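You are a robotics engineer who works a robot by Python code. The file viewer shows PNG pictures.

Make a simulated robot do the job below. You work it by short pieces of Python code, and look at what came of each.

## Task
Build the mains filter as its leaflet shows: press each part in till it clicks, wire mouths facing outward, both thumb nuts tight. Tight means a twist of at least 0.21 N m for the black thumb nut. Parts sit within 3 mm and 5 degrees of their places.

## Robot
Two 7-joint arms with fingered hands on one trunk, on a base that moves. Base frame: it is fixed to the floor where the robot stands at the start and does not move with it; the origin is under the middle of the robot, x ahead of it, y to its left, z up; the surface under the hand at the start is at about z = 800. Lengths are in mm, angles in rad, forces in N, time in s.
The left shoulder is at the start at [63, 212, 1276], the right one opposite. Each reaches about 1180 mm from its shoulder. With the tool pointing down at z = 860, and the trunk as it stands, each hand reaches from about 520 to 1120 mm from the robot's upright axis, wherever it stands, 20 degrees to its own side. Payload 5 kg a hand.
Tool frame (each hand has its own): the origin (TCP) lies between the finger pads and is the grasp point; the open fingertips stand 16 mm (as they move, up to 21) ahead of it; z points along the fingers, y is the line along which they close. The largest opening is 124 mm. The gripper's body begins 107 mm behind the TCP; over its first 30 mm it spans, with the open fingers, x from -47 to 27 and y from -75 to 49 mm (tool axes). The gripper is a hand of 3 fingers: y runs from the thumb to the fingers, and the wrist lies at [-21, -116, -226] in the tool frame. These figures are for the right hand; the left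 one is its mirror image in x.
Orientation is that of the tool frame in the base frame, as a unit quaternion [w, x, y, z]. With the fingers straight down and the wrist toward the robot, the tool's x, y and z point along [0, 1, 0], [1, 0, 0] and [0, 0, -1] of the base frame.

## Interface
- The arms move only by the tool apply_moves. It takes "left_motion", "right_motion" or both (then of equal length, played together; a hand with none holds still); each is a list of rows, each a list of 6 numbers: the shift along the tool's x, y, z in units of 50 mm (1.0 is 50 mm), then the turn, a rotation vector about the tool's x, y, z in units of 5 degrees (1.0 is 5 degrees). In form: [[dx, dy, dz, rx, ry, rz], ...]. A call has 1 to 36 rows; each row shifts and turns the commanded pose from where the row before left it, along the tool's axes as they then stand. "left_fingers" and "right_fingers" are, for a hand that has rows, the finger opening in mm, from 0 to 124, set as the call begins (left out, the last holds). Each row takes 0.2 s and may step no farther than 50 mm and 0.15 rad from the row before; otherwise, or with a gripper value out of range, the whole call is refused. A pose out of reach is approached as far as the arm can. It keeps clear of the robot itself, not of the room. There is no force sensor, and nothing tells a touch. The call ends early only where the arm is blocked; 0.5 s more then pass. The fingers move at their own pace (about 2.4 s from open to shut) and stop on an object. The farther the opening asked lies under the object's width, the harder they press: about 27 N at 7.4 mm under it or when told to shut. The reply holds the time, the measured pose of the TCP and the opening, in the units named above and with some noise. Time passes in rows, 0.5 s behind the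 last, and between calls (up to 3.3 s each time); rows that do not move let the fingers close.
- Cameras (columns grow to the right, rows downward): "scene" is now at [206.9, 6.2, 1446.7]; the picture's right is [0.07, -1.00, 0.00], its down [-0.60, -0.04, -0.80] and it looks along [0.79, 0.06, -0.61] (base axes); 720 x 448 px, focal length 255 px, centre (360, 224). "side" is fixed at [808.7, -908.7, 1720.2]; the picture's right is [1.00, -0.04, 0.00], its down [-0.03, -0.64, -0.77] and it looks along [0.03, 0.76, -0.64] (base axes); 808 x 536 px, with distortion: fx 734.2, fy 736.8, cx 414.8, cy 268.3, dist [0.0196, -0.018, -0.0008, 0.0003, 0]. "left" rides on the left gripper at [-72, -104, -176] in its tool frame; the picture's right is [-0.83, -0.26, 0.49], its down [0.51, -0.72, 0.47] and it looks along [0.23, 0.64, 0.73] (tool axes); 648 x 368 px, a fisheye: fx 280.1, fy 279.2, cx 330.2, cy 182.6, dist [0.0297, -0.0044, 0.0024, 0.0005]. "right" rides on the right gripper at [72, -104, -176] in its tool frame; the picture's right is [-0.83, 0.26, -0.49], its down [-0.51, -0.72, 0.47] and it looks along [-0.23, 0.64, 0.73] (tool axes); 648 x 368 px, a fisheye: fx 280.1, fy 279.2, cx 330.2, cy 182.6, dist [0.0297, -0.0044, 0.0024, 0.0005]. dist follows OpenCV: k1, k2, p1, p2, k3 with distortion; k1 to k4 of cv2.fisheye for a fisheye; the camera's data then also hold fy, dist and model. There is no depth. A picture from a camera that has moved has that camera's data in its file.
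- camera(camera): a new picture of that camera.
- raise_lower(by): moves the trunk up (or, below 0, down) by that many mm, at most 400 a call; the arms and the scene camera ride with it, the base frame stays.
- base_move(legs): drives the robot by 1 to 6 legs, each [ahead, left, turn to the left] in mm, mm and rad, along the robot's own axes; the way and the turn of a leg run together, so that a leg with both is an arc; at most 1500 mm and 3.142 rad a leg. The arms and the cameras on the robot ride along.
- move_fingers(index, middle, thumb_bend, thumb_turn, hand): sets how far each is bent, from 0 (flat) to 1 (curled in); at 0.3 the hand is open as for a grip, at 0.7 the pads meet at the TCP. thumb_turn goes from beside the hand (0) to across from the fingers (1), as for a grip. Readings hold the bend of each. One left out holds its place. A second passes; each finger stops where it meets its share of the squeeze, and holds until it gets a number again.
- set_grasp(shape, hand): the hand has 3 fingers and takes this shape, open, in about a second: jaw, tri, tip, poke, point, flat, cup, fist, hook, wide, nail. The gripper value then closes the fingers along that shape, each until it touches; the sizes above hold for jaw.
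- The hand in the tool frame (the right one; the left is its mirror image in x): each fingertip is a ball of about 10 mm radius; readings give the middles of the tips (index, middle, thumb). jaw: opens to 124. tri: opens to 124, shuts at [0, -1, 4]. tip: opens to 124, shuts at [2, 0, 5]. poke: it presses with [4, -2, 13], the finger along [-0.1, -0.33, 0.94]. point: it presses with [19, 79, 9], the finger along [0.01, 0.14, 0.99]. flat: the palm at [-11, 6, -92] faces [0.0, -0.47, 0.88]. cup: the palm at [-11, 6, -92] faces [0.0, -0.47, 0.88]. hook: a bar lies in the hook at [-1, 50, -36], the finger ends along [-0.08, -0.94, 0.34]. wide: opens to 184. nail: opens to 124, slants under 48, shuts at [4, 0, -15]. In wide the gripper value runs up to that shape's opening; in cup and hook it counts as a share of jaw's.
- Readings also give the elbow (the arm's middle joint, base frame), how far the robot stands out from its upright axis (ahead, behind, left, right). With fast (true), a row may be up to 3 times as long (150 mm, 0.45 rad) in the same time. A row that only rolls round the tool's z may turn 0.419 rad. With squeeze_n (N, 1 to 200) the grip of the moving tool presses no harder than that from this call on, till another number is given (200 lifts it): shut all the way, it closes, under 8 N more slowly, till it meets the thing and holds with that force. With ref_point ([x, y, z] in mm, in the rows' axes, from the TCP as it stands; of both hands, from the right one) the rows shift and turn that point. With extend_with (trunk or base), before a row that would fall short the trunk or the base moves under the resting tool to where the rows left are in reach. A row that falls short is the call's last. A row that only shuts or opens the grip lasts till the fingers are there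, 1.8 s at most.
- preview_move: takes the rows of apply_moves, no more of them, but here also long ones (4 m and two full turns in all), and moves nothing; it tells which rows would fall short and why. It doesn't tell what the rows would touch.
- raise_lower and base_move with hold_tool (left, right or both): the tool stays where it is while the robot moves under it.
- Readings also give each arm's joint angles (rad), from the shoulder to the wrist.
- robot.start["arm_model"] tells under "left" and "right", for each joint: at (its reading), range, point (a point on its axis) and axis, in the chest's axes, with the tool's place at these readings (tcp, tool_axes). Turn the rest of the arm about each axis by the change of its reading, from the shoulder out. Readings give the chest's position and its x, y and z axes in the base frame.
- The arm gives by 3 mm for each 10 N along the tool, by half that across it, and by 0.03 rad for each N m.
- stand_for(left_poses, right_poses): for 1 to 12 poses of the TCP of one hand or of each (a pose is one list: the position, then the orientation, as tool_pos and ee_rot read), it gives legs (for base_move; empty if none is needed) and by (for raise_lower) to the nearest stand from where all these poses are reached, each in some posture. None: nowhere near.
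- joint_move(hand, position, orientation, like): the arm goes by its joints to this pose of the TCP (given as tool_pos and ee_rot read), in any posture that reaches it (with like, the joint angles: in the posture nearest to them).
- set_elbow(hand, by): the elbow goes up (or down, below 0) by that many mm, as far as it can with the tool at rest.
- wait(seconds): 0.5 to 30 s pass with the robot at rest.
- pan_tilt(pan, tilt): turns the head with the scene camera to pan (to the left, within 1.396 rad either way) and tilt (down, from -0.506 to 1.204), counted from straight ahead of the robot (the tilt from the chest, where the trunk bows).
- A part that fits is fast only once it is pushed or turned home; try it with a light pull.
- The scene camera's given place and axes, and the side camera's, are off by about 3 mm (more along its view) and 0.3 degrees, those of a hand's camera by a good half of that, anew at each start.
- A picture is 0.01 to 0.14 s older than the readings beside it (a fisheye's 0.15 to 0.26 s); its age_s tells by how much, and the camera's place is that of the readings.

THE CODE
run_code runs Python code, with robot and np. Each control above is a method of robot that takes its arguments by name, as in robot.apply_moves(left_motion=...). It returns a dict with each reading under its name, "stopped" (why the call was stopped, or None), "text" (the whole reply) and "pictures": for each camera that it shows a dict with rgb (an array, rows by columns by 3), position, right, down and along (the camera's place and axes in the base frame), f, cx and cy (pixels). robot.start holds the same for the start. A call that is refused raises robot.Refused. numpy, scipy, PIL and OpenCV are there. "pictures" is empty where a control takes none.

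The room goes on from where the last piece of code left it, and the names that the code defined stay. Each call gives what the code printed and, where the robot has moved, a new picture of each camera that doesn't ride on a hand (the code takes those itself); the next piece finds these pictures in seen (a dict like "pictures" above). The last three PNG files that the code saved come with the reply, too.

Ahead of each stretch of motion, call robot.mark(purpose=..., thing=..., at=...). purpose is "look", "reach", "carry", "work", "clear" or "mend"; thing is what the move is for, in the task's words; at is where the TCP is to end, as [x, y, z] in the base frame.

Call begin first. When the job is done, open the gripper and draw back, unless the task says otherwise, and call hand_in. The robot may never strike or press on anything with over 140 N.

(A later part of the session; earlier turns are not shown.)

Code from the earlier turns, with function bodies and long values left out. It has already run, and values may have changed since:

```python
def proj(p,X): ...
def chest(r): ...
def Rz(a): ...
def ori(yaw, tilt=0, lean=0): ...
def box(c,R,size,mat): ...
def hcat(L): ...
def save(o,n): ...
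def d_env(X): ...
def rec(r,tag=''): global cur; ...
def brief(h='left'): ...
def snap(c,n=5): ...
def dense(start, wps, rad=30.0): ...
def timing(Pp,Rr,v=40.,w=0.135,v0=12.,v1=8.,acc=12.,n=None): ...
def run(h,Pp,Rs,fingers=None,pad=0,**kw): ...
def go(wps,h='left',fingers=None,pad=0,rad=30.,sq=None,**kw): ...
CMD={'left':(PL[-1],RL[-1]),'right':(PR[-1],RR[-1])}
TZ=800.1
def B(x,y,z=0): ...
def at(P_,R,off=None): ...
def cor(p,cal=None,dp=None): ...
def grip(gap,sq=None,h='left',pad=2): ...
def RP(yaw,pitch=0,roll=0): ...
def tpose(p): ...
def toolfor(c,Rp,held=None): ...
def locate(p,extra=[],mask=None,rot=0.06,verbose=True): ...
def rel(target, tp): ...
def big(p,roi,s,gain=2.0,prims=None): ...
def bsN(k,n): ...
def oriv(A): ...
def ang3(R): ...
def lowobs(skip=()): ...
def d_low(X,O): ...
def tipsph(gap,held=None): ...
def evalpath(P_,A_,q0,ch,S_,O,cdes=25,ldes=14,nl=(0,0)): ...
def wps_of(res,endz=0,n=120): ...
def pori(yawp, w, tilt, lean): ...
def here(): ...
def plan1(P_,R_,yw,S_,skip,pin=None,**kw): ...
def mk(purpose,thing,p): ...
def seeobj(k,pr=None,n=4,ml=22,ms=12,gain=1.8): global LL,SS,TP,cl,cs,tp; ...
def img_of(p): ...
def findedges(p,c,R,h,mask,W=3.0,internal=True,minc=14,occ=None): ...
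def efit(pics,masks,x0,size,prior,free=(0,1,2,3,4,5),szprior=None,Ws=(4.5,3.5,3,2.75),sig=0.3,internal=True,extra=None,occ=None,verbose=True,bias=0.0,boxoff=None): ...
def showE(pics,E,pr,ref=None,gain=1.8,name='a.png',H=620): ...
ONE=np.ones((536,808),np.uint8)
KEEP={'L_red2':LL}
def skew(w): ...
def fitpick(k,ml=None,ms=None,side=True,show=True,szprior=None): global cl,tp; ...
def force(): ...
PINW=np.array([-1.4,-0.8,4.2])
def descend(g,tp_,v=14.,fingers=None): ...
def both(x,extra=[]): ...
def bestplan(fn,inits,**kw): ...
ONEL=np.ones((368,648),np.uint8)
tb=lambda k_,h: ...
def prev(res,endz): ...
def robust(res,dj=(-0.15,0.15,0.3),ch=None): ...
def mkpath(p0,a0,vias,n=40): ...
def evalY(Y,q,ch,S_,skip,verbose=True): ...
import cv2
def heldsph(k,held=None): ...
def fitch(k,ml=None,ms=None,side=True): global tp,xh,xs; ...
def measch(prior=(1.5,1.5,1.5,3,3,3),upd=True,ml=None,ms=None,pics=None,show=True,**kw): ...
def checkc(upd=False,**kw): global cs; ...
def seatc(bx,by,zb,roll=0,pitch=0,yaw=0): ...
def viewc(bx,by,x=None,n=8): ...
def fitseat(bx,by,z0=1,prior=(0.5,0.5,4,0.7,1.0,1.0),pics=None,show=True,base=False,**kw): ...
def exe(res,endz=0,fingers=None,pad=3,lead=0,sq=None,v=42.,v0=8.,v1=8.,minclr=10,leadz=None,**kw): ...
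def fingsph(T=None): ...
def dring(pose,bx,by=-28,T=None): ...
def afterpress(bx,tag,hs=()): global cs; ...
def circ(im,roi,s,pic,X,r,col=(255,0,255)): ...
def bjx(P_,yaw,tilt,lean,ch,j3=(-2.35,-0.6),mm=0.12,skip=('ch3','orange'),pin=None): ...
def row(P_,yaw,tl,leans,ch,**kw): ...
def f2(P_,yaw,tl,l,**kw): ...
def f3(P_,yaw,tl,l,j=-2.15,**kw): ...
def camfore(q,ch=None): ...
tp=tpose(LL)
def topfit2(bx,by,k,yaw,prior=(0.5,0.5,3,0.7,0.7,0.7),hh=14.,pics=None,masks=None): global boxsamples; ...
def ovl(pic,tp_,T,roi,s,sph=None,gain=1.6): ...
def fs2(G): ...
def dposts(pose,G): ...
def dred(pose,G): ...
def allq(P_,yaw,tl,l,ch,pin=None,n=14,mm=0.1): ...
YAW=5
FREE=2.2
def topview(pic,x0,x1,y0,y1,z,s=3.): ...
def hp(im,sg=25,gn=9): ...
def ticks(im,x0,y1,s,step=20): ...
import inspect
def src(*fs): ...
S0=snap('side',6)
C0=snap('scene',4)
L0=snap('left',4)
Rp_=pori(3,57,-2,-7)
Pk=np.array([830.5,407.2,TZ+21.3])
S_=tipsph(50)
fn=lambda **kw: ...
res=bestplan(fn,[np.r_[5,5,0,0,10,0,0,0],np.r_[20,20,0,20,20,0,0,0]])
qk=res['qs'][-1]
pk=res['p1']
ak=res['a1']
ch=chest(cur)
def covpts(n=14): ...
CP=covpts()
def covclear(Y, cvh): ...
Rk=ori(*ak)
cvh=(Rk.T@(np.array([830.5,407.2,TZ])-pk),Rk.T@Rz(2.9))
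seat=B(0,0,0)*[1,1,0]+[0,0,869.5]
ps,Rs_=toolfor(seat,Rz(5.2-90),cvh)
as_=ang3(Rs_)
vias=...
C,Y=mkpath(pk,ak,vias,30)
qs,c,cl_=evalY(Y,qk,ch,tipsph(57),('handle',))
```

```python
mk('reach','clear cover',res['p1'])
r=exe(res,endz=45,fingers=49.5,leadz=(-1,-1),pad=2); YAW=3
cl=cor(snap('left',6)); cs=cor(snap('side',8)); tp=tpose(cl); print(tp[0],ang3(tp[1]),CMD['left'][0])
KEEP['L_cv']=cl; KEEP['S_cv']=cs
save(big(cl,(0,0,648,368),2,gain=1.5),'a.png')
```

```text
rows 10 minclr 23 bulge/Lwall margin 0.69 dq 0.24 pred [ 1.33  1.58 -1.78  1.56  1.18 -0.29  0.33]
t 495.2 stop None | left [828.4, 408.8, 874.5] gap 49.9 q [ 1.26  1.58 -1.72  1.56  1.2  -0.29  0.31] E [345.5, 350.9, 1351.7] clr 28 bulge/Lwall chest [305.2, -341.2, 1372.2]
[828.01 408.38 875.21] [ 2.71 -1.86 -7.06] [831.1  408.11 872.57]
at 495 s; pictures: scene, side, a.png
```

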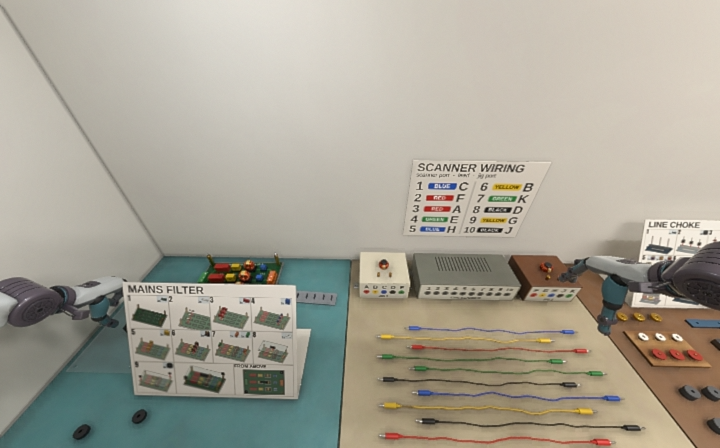

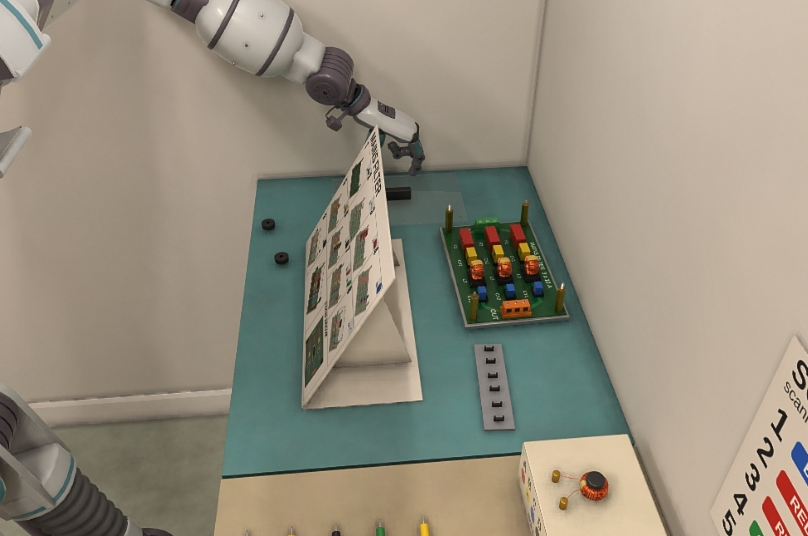

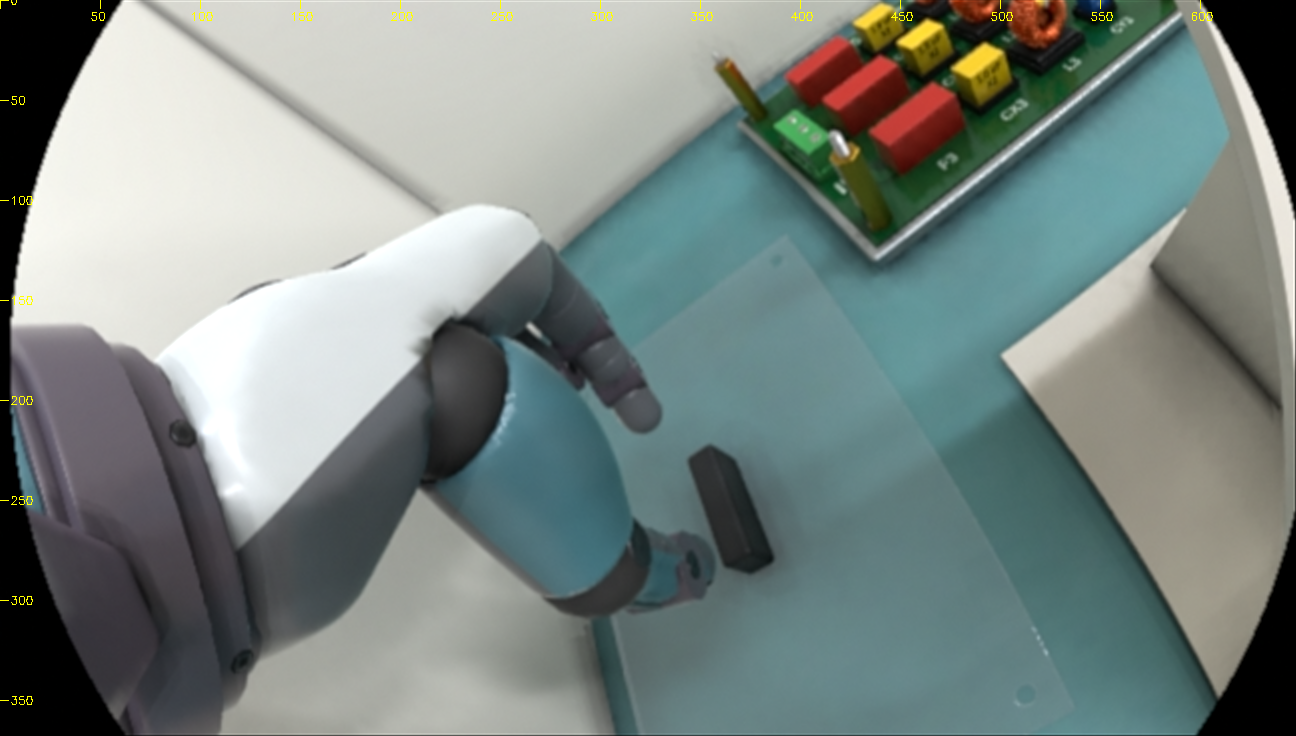

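```python
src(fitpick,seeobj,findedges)
locate(cl.get('raw',cl)); cl=cor(cl.get('raw',cl)); tp=tpose(cl); print(tp[0])
hpri=[box(np.array([830.5,407.2,TZ+3+11.8]),RP(2.9,0,0),np.array([57.1,13.9,23.6]),'p')]
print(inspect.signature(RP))
both(np.r_[830.5,407.2,TZ+3+11.8,2.9,0,0,57.1,13.9,23.6])
```

```text
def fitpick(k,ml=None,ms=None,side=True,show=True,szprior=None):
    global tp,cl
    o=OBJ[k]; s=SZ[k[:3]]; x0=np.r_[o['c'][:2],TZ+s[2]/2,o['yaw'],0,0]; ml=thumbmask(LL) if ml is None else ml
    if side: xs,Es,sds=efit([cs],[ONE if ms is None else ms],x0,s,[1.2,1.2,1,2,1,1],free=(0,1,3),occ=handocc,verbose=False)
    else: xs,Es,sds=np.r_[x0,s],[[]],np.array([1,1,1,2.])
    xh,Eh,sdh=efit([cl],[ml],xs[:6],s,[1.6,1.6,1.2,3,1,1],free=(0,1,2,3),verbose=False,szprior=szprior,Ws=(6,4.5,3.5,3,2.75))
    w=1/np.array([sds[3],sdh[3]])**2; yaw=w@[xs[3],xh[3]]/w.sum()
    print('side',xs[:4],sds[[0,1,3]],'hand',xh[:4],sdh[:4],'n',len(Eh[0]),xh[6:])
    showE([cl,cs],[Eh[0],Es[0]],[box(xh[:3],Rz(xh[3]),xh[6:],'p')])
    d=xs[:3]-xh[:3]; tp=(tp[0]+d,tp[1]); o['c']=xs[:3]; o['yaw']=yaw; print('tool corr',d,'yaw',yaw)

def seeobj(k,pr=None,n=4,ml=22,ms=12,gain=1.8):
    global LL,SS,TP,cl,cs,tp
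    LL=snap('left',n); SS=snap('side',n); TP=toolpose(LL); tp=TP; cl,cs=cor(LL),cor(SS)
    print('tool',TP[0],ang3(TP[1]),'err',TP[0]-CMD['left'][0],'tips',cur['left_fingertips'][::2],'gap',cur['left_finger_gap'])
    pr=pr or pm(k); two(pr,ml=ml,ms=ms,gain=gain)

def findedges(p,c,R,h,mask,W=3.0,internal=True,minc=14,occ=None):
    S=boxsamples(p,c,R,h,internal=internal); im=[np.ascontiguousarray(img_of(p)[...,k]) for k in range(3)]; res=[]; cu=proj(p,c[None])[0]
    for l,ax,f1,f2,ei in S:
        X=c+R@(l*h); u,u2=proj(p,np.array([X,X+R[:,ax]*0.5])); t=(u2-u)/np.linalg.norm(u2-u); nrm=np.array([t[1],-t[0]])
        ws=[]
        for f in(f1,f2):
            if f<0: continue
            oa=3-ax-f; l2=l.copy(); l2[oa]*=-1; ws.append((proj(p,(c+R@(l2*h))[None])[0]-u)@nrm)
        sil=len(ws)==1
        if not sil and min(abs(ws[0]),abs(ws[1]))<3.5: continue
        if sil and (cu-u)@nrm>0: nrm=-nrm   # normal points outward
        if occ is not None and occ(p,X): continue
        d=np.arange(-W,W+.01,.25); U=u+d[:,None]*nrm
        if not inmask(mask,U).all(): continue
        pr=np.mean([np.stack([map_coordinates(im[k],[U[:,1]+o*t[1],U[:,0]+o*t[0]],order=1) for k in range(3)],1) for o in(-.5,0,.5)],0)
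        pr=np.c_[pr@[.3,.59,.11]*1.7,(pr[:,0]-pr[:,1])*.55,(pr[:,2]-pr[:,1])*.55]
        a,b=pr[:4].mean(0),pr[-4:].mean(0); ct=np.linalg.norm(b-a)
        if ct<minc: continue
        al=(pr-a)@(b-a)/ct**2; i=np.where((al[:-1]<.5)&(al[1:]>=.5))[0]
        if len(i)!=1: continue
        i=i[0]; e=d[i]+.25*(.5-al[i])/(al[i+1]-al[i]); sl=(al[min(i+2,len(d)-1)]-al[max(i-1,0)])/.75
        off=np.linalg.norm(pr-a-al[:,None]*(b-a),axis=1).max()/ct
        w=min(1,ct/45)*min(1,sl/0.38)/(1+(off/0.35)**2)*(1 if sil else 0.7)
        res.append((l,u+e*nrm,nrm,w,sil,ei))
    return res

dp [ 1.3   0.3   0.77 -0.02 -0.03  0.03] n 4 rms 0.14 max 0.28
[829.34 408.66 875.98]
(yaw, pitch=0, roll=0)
at 495 s; pictures: a.png
```

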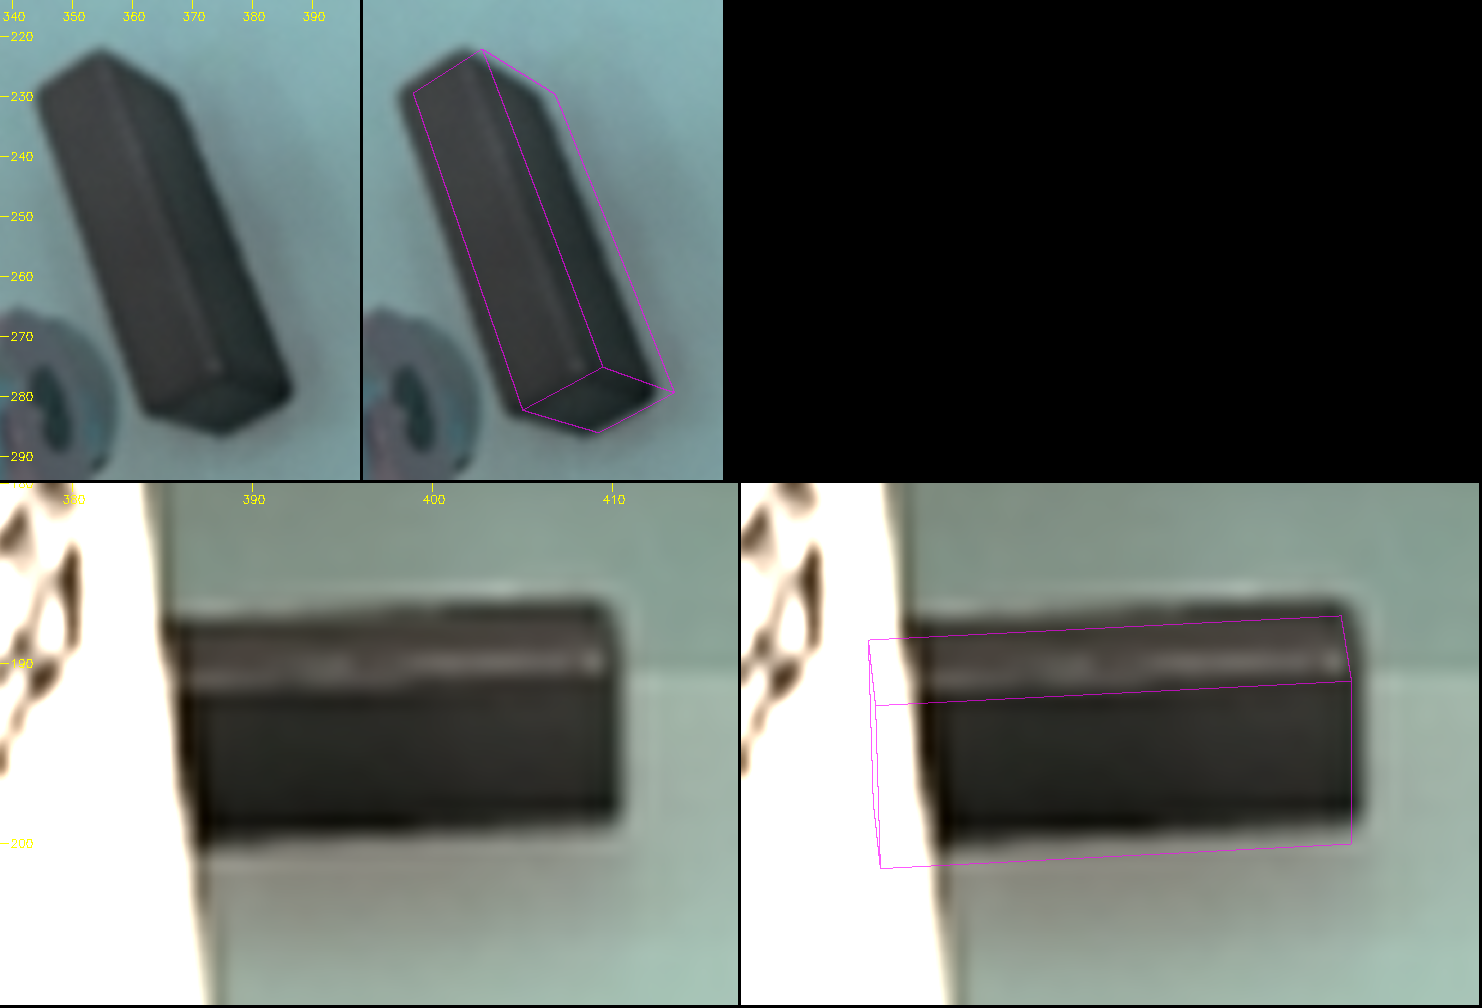

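```python
msd=np.zeros(cs['rgb'].shape[:2],bool); msd[:,389:]=True
print(type(ONE),getattr(ONE,'dtype',None),getattr(ONEL,'shape',None))
msd=msd.astype(ONE.dtype)
ml=ONEL.copy(); ml[262:,:358]=0
xh,Eh,sd=efit([cl,cs],[ml,msd],np.r_[831.5,409.2,TZ+3+11.8+1,2.9,0,0],[57.1,13.9,23.6],[3,3,3,2,1,1],free=(0,1,2,3),szprior=1.5)
showE([cl,cs],Eh,[box(xh[:3],Rz(xh[3]),xh[6:],'p')])
print('bottom',xh[2]-xh[8]/2-TZ,'top',xh[2]+xh[8]/2-TZ)
im=topview(cl,670,1000,290,520,xh[2]-xh[8]/2,4.); g=im.mean(2); g=g-cv2.GaussianBlur(g,(0,0),25); save(ticks(np.clip(128+g[...,None]*np.ones(3)*8,0,255).astype(np.uint8),670,520,4.),'b.png')
```

```text
<class 'numpy.ndarray'> uint8 (368, 648)
efit [830.96 409.32 817.84   3.26   0.     0.    58.61  14.32  23.93] 
   d [-0.54  0.12  0.14  0.36  0.    0.    1.51  0.42  0.33] sd [0.2  0.17 0.33 0.23 0.27 0.2  0.41] n [100, 46] mad [0.06, 0.15]
bottom 3.973609668936433 top 27.898682283865355
at 495 s; pictures: a.png, b.png
```

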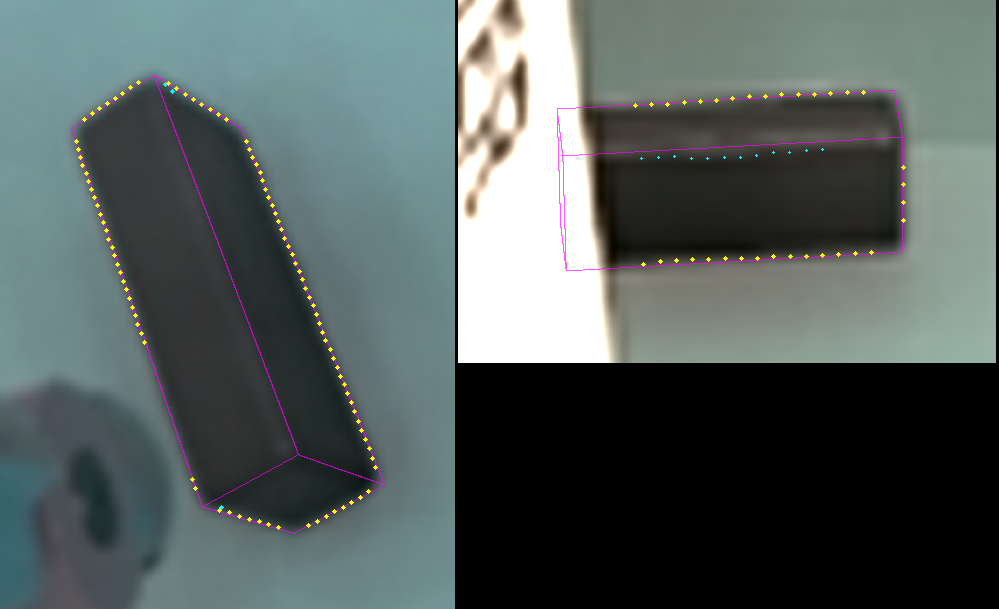

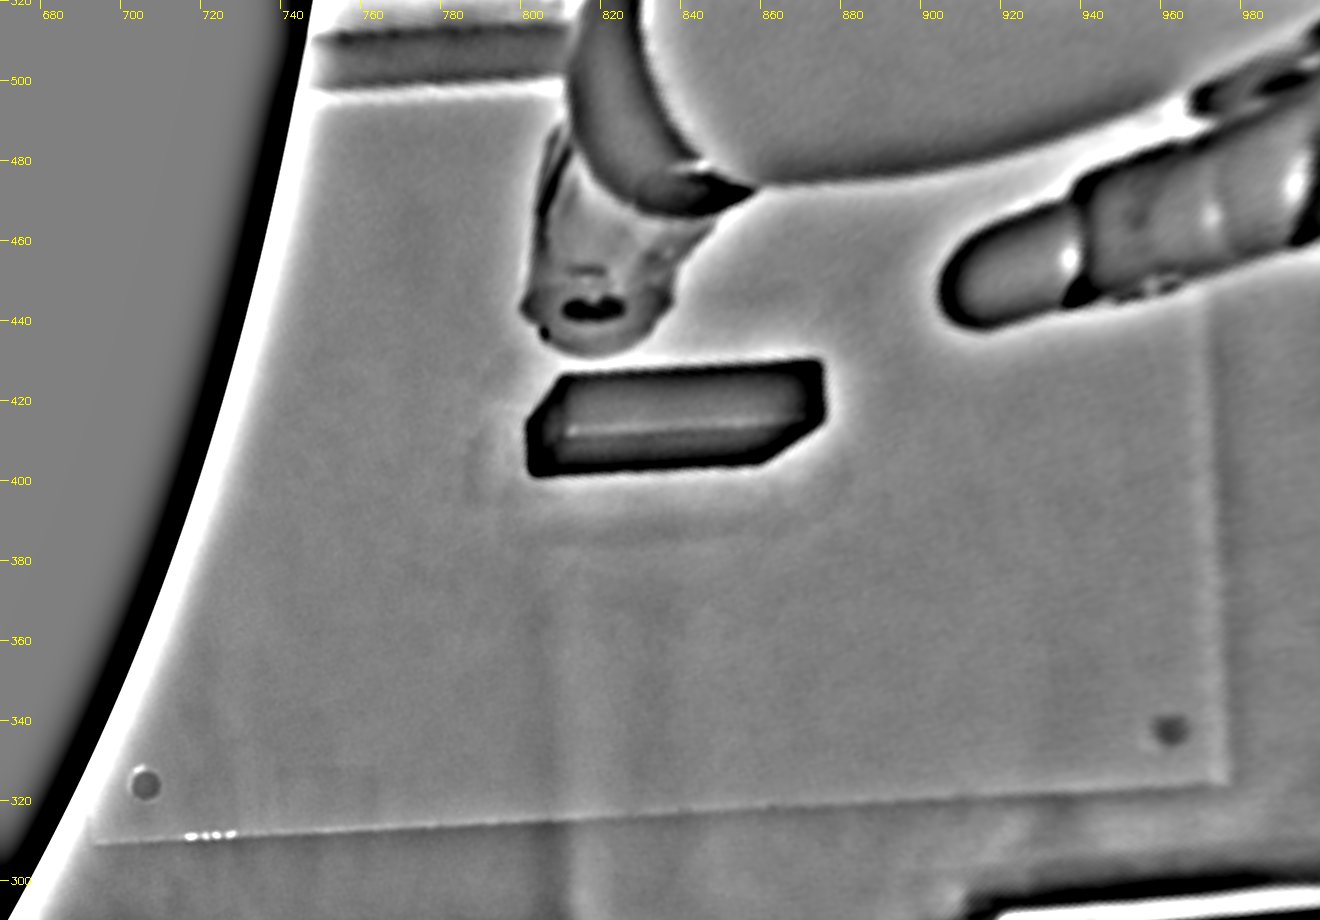

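```python
Pk=np.array([831.0,409.2,TZ+21.3]); g=at(Pk,pori(3.1,58,-2,-7),PINW); print(g[0])
mk('reach','clear cover',g[0])
r=descend(g,tp,fingers=72); brief()
cl=cor(snap('left',5)); cs=cor(snap('side',6)); locate(cl['raw']); cl=cor(cl['raw']); tp=tpose(cl); print(tp[0],ang3(tp[1]),CMD['left'][0])
T=np.array(cur['left_fingertips']); print(T)
hb=[box(xh[:3],Rz(xh[3]),xh[6:],'p')]
save(hcat([big(cl,(280,170,420,320),5,prims=hb),big(cs,(370,160,440,215),10,prims=hb)]),'a.png')
```

```text
[831.6  410.11 827.57]
t 496.7 stop None | left [832.1, 409.8, 824.8] gap 68.8 q [ 1.2   1.52 -1.74  1.49  1.07 -0.21  0.46] E [375.2, 344.0, 1331.2] clr 25 cam/leaflet chest [305.7, -341.0, 1372.2]
dp [ 2.5   0.65 -0.02  0.01 -0.01  0.03] n 2 rms 0.15 max 0.26
[833.07 409.56 826.02] [ 3.21 -1.86 -6.96] [833.36 409.56 824.15]
[[ -1.4  44.8   5.2]
 [ 13.2  -4.2 -57.2]
 [ -0.2 -46.5   4. ]]
at 497 s; pictures: scene, side, a.png
```

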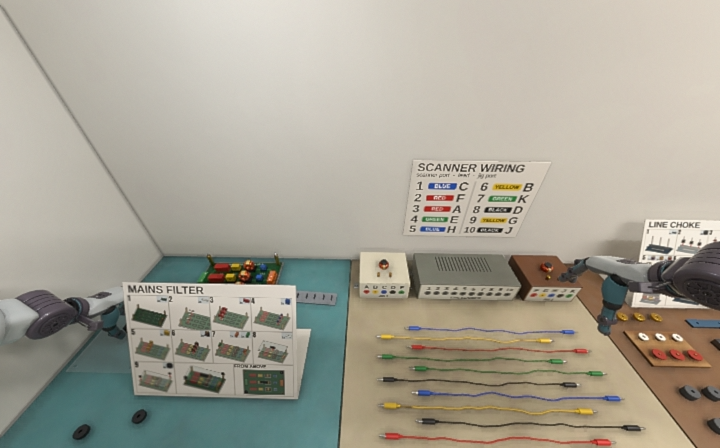

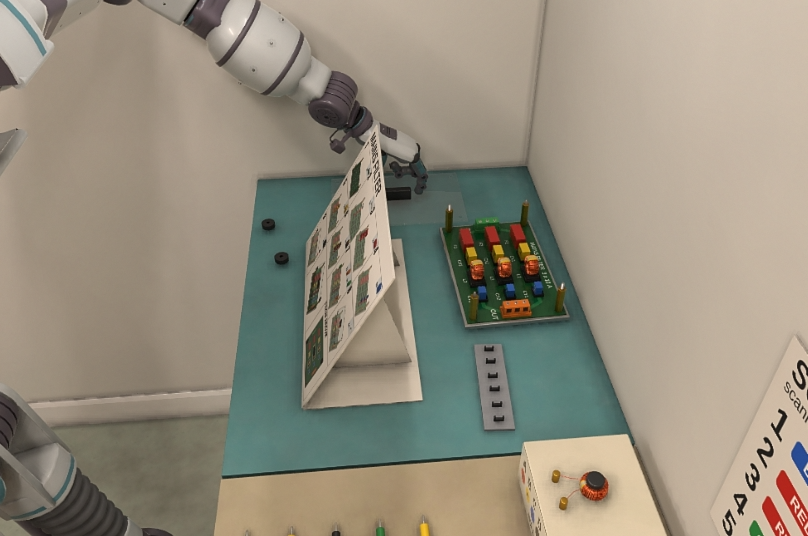

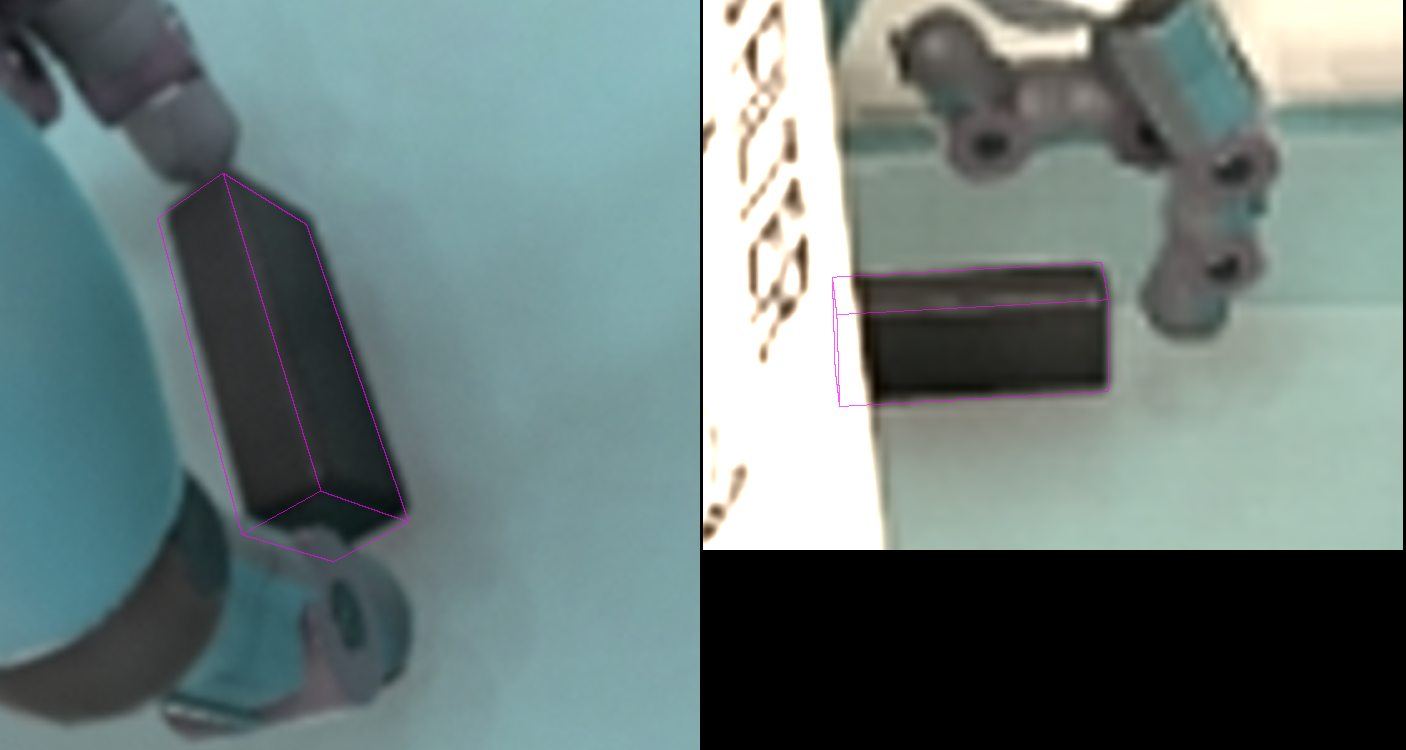

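```python
cl['raw'].pop('dp',None); cl=cor(cl['raw']); tp=tpose(cl)
ml=ONEL.copy(); ml[272:,:]=0; ml[:209,:]=0
x2,E2,sd=efit([cl],[ml],xh[:6],xh[6:],[2,2,2,1,1,1],free=(0,1,2,3))
print(tp[0], 'pinch rel handle',Rz(x2[3]).T@(tp[0]+tp[1]@PINW-x2[:3]))
for t in T[::2]: print(Rz(x2[3]).T@(tp[0]+tp[1]@t-x2[:3]))
```

```text
efit [830.62 408.2  816.04   3.04   0.     0.    58.61  14.32  23.93] 
   d [-0.34 -1.12 -1.8  -0.23  0.    0.    0.    0.    0.  ] sd [0.72 0.33 0.56 0.17] n [94] mad [0.04]
[830.57 408.84 826.01] pinch rel handle [-0.67 -0.24  5.6 ]
[44.94 -0.01  6.08]
[-46.36   0.81   4.48]
at 497 s; pictures: none, as the robot has not moved
```

```python
r=grip(40,sq=18); brief(); print(cur['left_fingertips'])
cl=cor(snap('left',6)); cs=cor(snap('side',6)); tp=tpose(cl)
ml=ONEL.copy(); ml[268:,:]=0; ml[:214,:]=0
x3,E3,sd=efit([cl],[ml],x2[:6],xh[6:],[1,1,1,1,1,1],free=(0,1,2,3))
KEEP['L_cvg']=cl
save(hcat([big(cl,(280,170,420,320),5,prims=[box(x3[:3],Rz(x3[3]),xh[6:],'p')]),big(cs,(370,160,440,215),10,prims=hb)]),'a.png')
save(big(cl,(0,0,648,368),2,gain=1.5),'b.png')
```

```text
t 498.3 stop None | left [832.1, 409.9, 824.5] gap 53.0 q [ 1.2   1.51 -1.74  1.49  1.07 -0.21  0.46] E [375.2, 344.0, 1331.2] clr 24 cam/leaflet chest [305.7, -341.0, 1372.2]
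[[0.0, 35.8, 4.7], [12.9, -3.9, -68.0], [0.1, -37.6, 2.9]]
efit [830.61 408.5  816.15   3.03   0.     0.    58.61  14.32  23.93] 
   d [-0.02  0.3   0.1  -0.01  0.    0.    0.    0.    0.  ] sd [1.   0.29 0.52 0.2 ] n [84] mad [0.04]
at 498 s; pictures: scene, side, a.png, b.png
```

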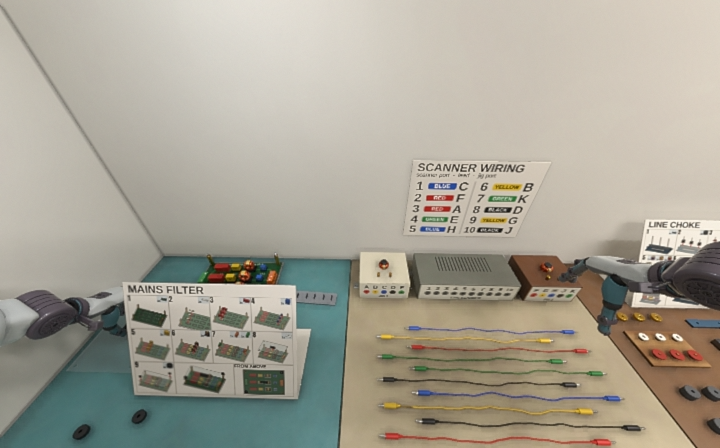

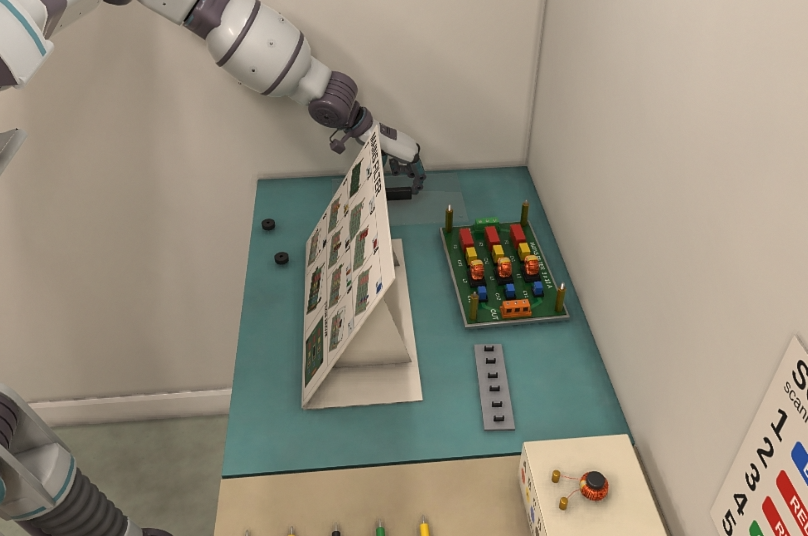

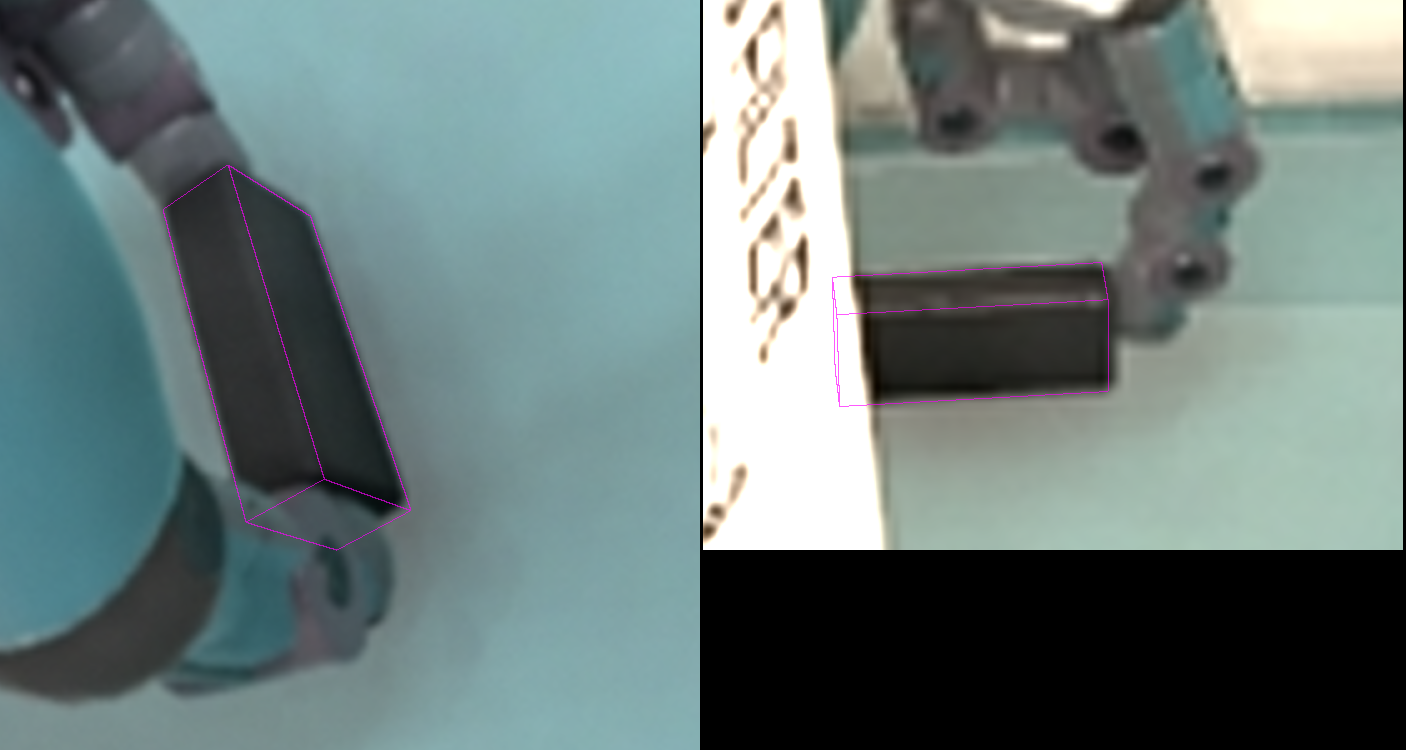

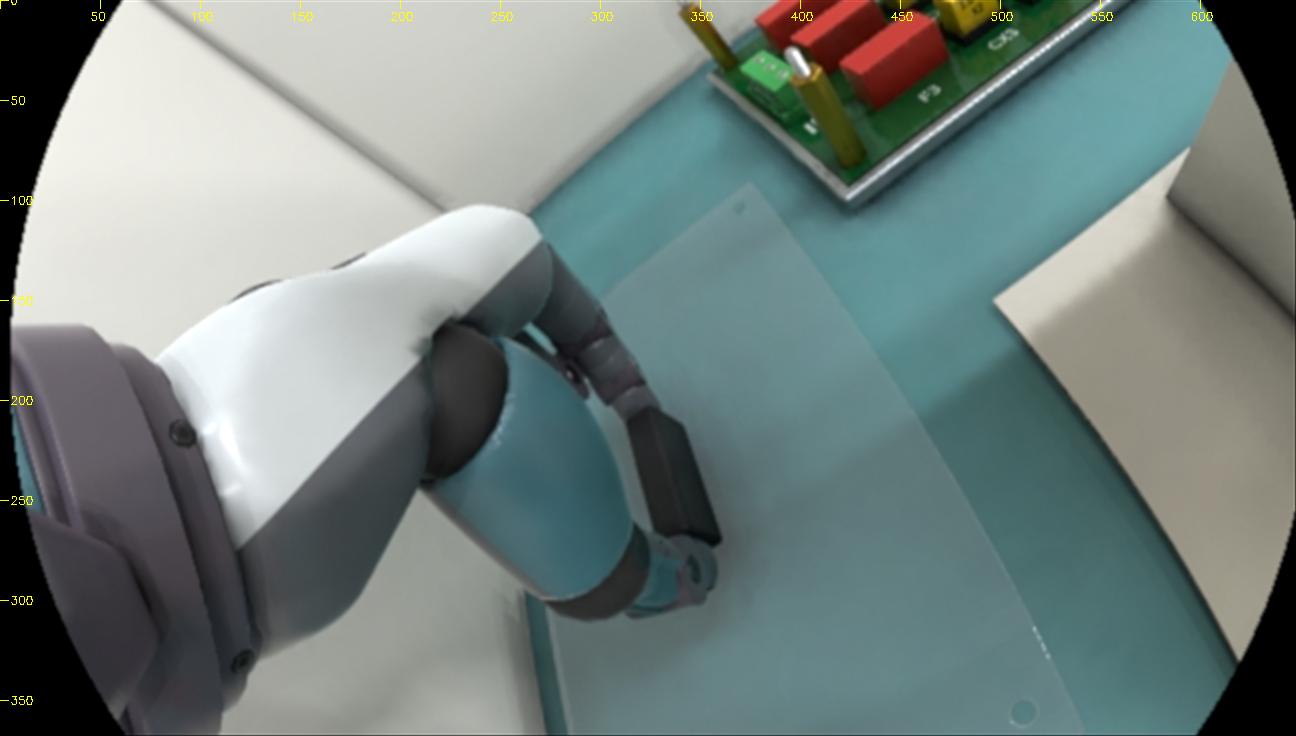

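```python
def holefit(pic,X,Rp,r0=4.0,show=True):
    # rectified patch around X in the plane Rp; finds the centre of the dark disc
    s=12; a=np.arange(-10,10.01,1/s); U,V=np.meshgrid(a,a[::-1]); P_=X+U[...,None]*Rp[:,0]+V[...,None]*Rp[:,1]
    uv=proj(pic,P_.reshape(-1,3)).astype(np.float32).reshape(*U.shape,2); im=cv2.remap(img_of(pic).astype(np.float32),uv[...,0],uv[...,1],cv2.INTER_CUBIC)
    g=im[...,0]-0.5*(im[...,1]+im[...,2])*0.6; k=((U**2+V**2)<r0**2).astype(np.float32); k2=(((U**2+V**2)>(r0+1)**2)&((U**2+V**2)<(r0+2.5)**2)).astype(np.float32); K=k/k.sum()-k2/k2.sum()
    f=cv2.filter2D(g,-1,K); f[(U**2+V**2)>16]=99; i=np.unravel_index(f.argmin(),f.shape); d=np.array([U[i],V[i]])
    v=np.clip((im-im.mean((0,1)))*7+128,0,255).astype(np.uint8).copy(); cv2.circle(v,(int(i[1]),int(i[0])),int(r0*s),(255,0,255),1)
    return X+Rp[:,:2]@d,v
zt=x3[2]-12; Rc0=Rz(3.03); c0=np.r_[x3[:2],zt]
H=[holefit(cl,c0+Rc0@[sx*128,-78.5,0],Rc0) for sx in(-1,1)]; print([h[0] for h in H],np.linalg.norm(H[0][0]-H[1][0]),[Rc0.T@(h[0]-c0) for h in H]); save(hcat([h[1] for h in H]),'a.png')
dv=H[1][0]-H[0][0]; yawc=np.degrees(np.arctan2(dv[1],dv[0])); print(yawc)
cvh=(tp[1].T@(np.r_[x3[:2],zt-3.3]-tp[0]),tp[1].T@Rz(yawc)); print(cvh[0])
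q,p0,a0,ch=here(); ps,Rs_=toolfor(seat,Rz(5.2-90),cvh); as_=ang3(Rs_); print(ps,as_,p0,a0)
vias=[np.r_[p0+[0,-2,35],a0],np.r_[p0+[4,-10,85],a0],np.r_[870,372,936,-2,a0[1:]],np.r_[925,318,938,-25,a0[1:]],np.r_[975,240,936,-64,as_[1:]],np.r_[ps+[-8,20,36],as_+[1,0,0]],np.r_[ps+[0,0,24],as_]]
C,Y=mkpath(p0,a0,vias,30); qs,c,cl_=evalY(Y,q,ch,tipsph(57),('handle',)); print(np.c_[Y,covclear(Y,cvh),qs[:,2:]].round(1))
```

```text
[array([707.65, 322.38, 804.15]), array([963.29, 336.08, 804.15])] 256.00005425346643 [array([-127.33,  -79.5 ,    0.  ]), array([128.67, -79.33,   0.  ])]
3.0673019345169577
[-3.58 -0.77 24.65]
[1022.7   155.56  894.41] [-84.65  -1.83  -6.94] [833.36 409.56 824.15] [ 3.37 -2.11 -6.96]
 c [23. 25. 28. 30. 32. 33. 34. 34. 33. 31. 29. 27. 25. 22. 20. 18. 16. 15. 14. 14. 17. 21. 27. 36. 47. 59. 65. 62. 61. 56.]
 low [ 1. 18. 34. 47. 60. 70. 80. 87. 94. 99. 95. 89. 81. 73. 64. 56. 50. 45. 44. 46. 46. 40. 38. 39. 46. 57. 57. 53. 49. 44.]
 mg 0.63 err 1.3 [ 1.35  1.03 -1.47  1.09  2.23 -1.16 -1.72]
[[ 833.4  409.6  824.1    3.4   -2.1   -7.    63.7   12.4  162.8   30.9  798.5   -1.7    1.5    1.1   -0.2    0.5]
 [ 833.5  408.3  841.4    3.4   -2.1   -7.    57.1   13.6  162.7   29.8  815.7   -1.7    1.5    1.1   -0.2    0.4]
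 [ 834.2  406.8  856.9    3.3   -2.1   -7.    51.5   15.3  162.2   28.1  831.2   -1.7    1.5    1.1   -0.3    0.4]
 [ 835.3  404.8  870.7    3.2   -2.1   -7.    46.7   17.6  161.3   27.3  845.    -1.7    1.6    1.2   -0.3    0.4]
 [ 837.   402.4  882.9    3.1   -2.1   -7.    42.5   19.9  159.6   31.   857.3   -1.7    1.6    1.2   -0.3    0.3]
 [ 839.4  399.6  893.6    2.8   -2.1   -7.    39.    22.1  157.    30.3  868.    -1.7    1.6    1.2   -0.3    0.3]
 [ 842.5  396.3  902.9    2.4   -2.1   -7.    35.8   24.5  153.4   26.5  877.2   -1.7    1.6    1.2   -0.4    0.3]
 [ 846.4  392.5  910.7    1.8   -2.1   -7.    33.    27.   148.8   22.   885.    -1.7    1.6    1.2   -0.4    0.3]
 [ 851.   388.2  917.2    1.    -2.1   -7.    30.5   29.5  143.1   18.7  891.5   -1.6    1.6    1.2   -0.4    0.2]
 [ 856.4  383.4  922.5   -0.2   -2.1   -7.    28.5   32.   136.3   17.8  896.9   -1.6    1.6    1.3   -0.4    0.2]
 [ 862.5  377.9  926.9   -1.7   -2.1   -7.    27.2   34.3  128.4   19.6  901.2   -1.6    1.6    1.3   -0.4    0.1]
 [ 869.3  371.7  930.2   -3.6   -2.1   -7.    26.6   36.5  119.4   22.6  904.6   -1.6    1.6    1.4   -0.4    0.1]
 [ 876.8  364.7  932.8   -6.    -2.1   -7.    27.1   38.5  109.3   25.2  907.1   -1.6    1.6    1.4   -0.4   -0. ]
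 [ 884.9  357.   934.7   -8.9   -2.1   -7.    28.7   40.4   98.4   27.   909.    -1.6    1.6    1.5   -0.4   -0.1]
 [ 893.5  348.5  935.9  -12.3   -2.1   -7.    31.5   42.4   87.1   28.3  910.3   -1.6    1.6    1.6   -0.4   -0.2]
 [ 902.3  339.2  936.7  -16.2   -2.1   -7.    35.5   44.7   75.6   29.   911.1   -1.6    1.6    1.7   -0.5   -0.4]
 [ 911.4  329.2  937.2  -20.7   -2.1   -7.    40.8   47.6   64.6   29.4  911.6   -1.6    1.5    1.8   -0.5   -0.5]
 [ 920.5  318.5  937.3  -25.6   -2.1   -7.    47.3   51.4   54.4   29.5  911.8   -1.6    1.5    1.9   -0.5   -0.7]
 [ 929.6  307.   937.3  -31.    -2.    -7.    55.2   56.4   45.7   29.5  911.8   -1.6    1.5    2.    -0.6   -0.9]
 [ 938.5  294.9  937.2  -36.7   -2.    -7.    64.5   63.1   38.7   29.3  911.8   -1.5    1.4    2.1   -0.6   -1. ]
 [ 947.4  282.1  936.9  -42.8   -2.    -7.    75.1   72.    33.6   29.   911.6   -1.5    1.4    2.1   -0.7   -1.1]
 [ 956.4  268.6  936.5  -49.    -1.9   -7.    79.    83.3   30.5   28.6  911.3   -1.5    1.4    2.2   -0.8   -1.2]
 [ 965.4  254.6  935.9  -55.2   -1.9   -7.    81.3   97.3   29.2   27.9  910.8   -1.5    1.3    2.2   -0.8   -1.3]
 [ 974.7  239.9  935.1  -61.2   -1.9   -6.9   84.9  113.7   29.3   27.2  910.1   -1.5    1.3    2.2   -0.9   -1.4]
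 [ 984.2  224.7  934.1  -67.    -1.9   -6.9   89.9  132.3   30.4   26.2  909.1   -1.5    1.2    2.2   -1.    -1.5]
 [ 993.6  209.3  932.8  -72.4   -1.8   -6.9   96.1  152.4   31.9   24.8  907.8   -1.5    1.2    2.2   -1.    -1.6]
 [1002.6  194.3  930.8  -77.    -1.8   -6.9  102.9  172.8   33.4   22.8  905.8   -1.5    1.2    2.2   -1.1   -1.6]
 [1010.7  180.   927.9  -80.8   -1.8   -6.9  109.5  192.1   34.5   20.   903.    -1.5    1.1    2.2   -1.1   -1.7]
 [1017.6  166.9  923.8  -83.4   -1.8   -6.9  115.2  209.2   34.5   15.9  898.9   -1.5    1.1    2.2   -1.2   -1.7]
 [1022.7  155.6  918.4  -84.6   -1.8   -6.9  118.5  222.6   33.    10.5  893.5   -1.5    1.1    2.2   -1.2   -1.7]]
at 498 s; pictures: a.png
```

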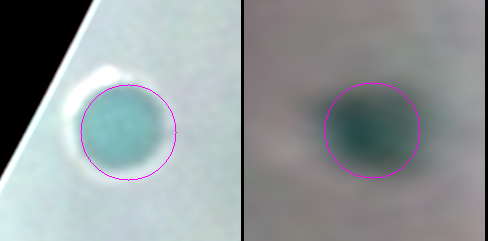

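```python
OUTL=np.array([(x,y,0) for x in np.linspace(-142,142,13) for y in np.linspace(-92,92,9) if abs(x)>100 or abs(y)>60])
def covc(Y,cvh):
    t,Rh=cvh; R=oriv(Y[...,3:]); X=Y[...,None,:3]+np.einsum('...ij,kj->...ki',R,t+OUTL@Rh.T); sh=X.shape[:-1]; X=X.reshape(-1,3)
    D=d_env(X)[:,:3].min(1).reshape(sh).min(-1); Lw=d_low(X,Ocv).reshape(sh).min(-1); return D,Lw
Ocv=lowobs(('handle',)); N_=bsN(8,30); base=np.array([np.r_[p0,a0]]+vias)
def build(X):
    C_=np.tile(base,(len(X),1,1)); C_[:,2,:3]+=X[:,:3]; C_[:,3:6,:4]+=X[:,3:15].reshape(-1,3,4); C_[:,6,:3]+=X[:,15:18]; return C_
def cst(X,full=False):
    Y=np.einsum('nk,mkd->mnd',N_,build(X)); qs,err,c,cl_,mg=evalpath(Y[...,:3],Y[...,3:],q,ch,tipsph(57),Ocv); D,Lw=covc(Y,cvh)
    dd=np.minimum(26,12+np.arange(30)*1.6); ld=np.minimum(24,10+np.arange(30)[::-1]*3)
    d=np.diff(Y,axis=1); L_=np.linalg.norm(d[...,:3],axis=2).sum(1)+np.abs(d[...,3]).sum(1)*2+ (np.diff(d[...,:4]*[1,1,1,3],axis=1)**2).sum((1,2))*0.3
    f=L_+(np.maximum(25-c,0)**2).sum(1)*0.5+(np.maximum(dd-D,0)**2).sum(1)*0.5+(np.maximum(ld-Lw,0)**2).sum(1)*0.5
    return (f,Y,c,D,Lw) if full else f
rng=np.random.default_rng(0); mu=np.zeros(18); sd_=np.r_[6,6,10,np.tile([12,12,8,5],3),5,6,4].astype(float); Cv=np.eye(18); w=np.log(12.5)-np.log(np.arange(1,13)); w/=w.sum()
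for it in range(35):
    Z=rng.multivariate_normal(np.zeros(18),Cv,48); X=mu+Z*sd_; f=cst(X); i=np.argsort(f)[:12]; mu=w@X[i]; Cv=0.78*Cv+0.22*(Z[i].T*w)@Z[i]
f,Y,c,D,Lw=cst(mu[None],True); print(f); print(np.c_[Y[0,:,:4],c[0],D[0],Lw[0]].round(0)); Ccv=build(mu[None])[0]; print(Ccv.round(0))
```

```text
[600.07]
[[ 833.  410.  824.    3.   23.   12.   31.]
 [ 835.  408.  842.    3.   25.   14.   29.]
 [ 838.  407.  859.    3.   27.   15.   26.]
 [ 842.  405.  874.    3.   28.   17.   26.]
 [ 848.  403.  888.    3.   28.   19.   32.]
 [ 854.  400.  900.    2.   28.   21.   30.]
 [ 860.  397.  911.    2.   27.   22.   26.]
 [ 866.  393.  919.    0.   26.   24.   24.]
 [ 871.  389.  925.   -1.   26.   25.   23.]
 [ 877.  384.  930.   -3.   26.   26.   25.]
 [ 882.  378.  933.   -5.   26.   27.   26.]
 [ 887.  371.  936.   -8.   26.   28.   29.]
 [ 892.  364.  937.  -12.   27.   28.   31.]
 [ 898.  356.  938.  -16.   27.   29.   30.]
 [ 904.  348.  938.  -20.   28.   30.   31.]
 [ 910.  339.  938.  -25.   28.   32.   34.]
 [ 916.  329.  937.  -30.   28.   35.   39.]
 [ 923.  318.  937.  -35.   27.   41.   36.]
 [ 930.  307.  936.  -41.   27.   48.   35.]
 [ 937.  295.  935.  -46.   27.   46.   35.]
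 [ 944.  282.  934.  -51.   28.   44.   38.]
 [ 952.  269.  933.  -56.   30.   43.   42.]
 [ 960.  256.  931.  -61.   33.   43.   43.]
 [ 969.  242.  930.  -66.   39.   44.   42.]
 [ 977.  228.  929.  -71.   47.   44.   38.]
 [ 986.  214.  927.  -75.   56.   44.   32.]
 [ 996.  200.  925.  -79.   63.   44.   25.]
 [1005.  185.  923.  -82.   60.   42.   17.]
 [1014.  170.  921.  -84.   60.   38.   13.]
 [1023.  156.  918.  -85.   58.   33.   12.]]
[[ 833.  410.  824.    3.   -2.   -7.]
 [ 833.  408.  859.    3.   -2.   -7.]
 [ 861.  401.  921.    3.   -2.   -7.]
 [ 889.  371.  940.   -7.   -2.   -7.]
 [ 924.  318.  937.  -37.   -2.   -7.]
 [ 968.  241.  930.  -69.   -2.   -7.]
 [1006.  184.  924.  -84.   -2.   -7.]
 [1023.  156.  918.  -85.   -2.   -7.]]
at 498 s; pictures: none, as the robot has not moved
```

```python
Yd=bsN(8,200)@Ccv; i0=np.argmax(Yd[:,2]>872)
mk('carry','clear cover',ps)
w=[(y[:3],R) for y,R in zip(Yd[1:i0+1],oriv(Yd[1:i0+1,3:]))]
Pp,Rs=timing(*dense(CMD['left'],w,0),v=20,v0=3,v1=10,acc=8); print(Pp)
r=run('left',Pp,Rs); brief()
cl=cor(snap('left',6)); cs=cor(snap('side',6)); tp=tpose(cl)
def covnow(tp): return tp[0]+tp[1]@cvh[0],tp[1]@cvh[1]
cc,Rcv=covnow(tp)
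H=[holefit(cl,cc+Rcv@[sx*128,-79.4,3.3],Rcv) for sx in(-1,1)]; print([Rcv.T@(h[0]-cc) for h in H]); 
pr=[box(cc+Rcv@[0,0,1.65],Rcv,[284,186,3.3],'p')]
save(hcat([h[1] for h in H]),'a.png'); save(big(cl,(200,40,648,368),3,gain=1.5,prims=pr),'b.png'); save(big(cs,(320,130,500,250),7,gain=1.5,prims=pr),'c.png')
```

```text
[[833.51 409.19 830.35]
 [834.73 408.31 843.34]
 [838.24 406.8  860.73]
 [841.9  405.43 872.81]]
t 499.5 stop None | left [840.7, 407.7, 873.8] gap 52.9 q [ 1.24  1.56 -1.68  1.55  1.18 -0.31  0.34] E [358.2, 346.4, 1348.3] clr 29 cam/leaflet chest [306.3, -339.8, 1373.6]
[array([-127.33,  -79.65,    3.3 ]), array([126.33, -78.9 ,   3.3 ])]
at 500 s; pictures: scene, side, a.png, b.png, c.png
```

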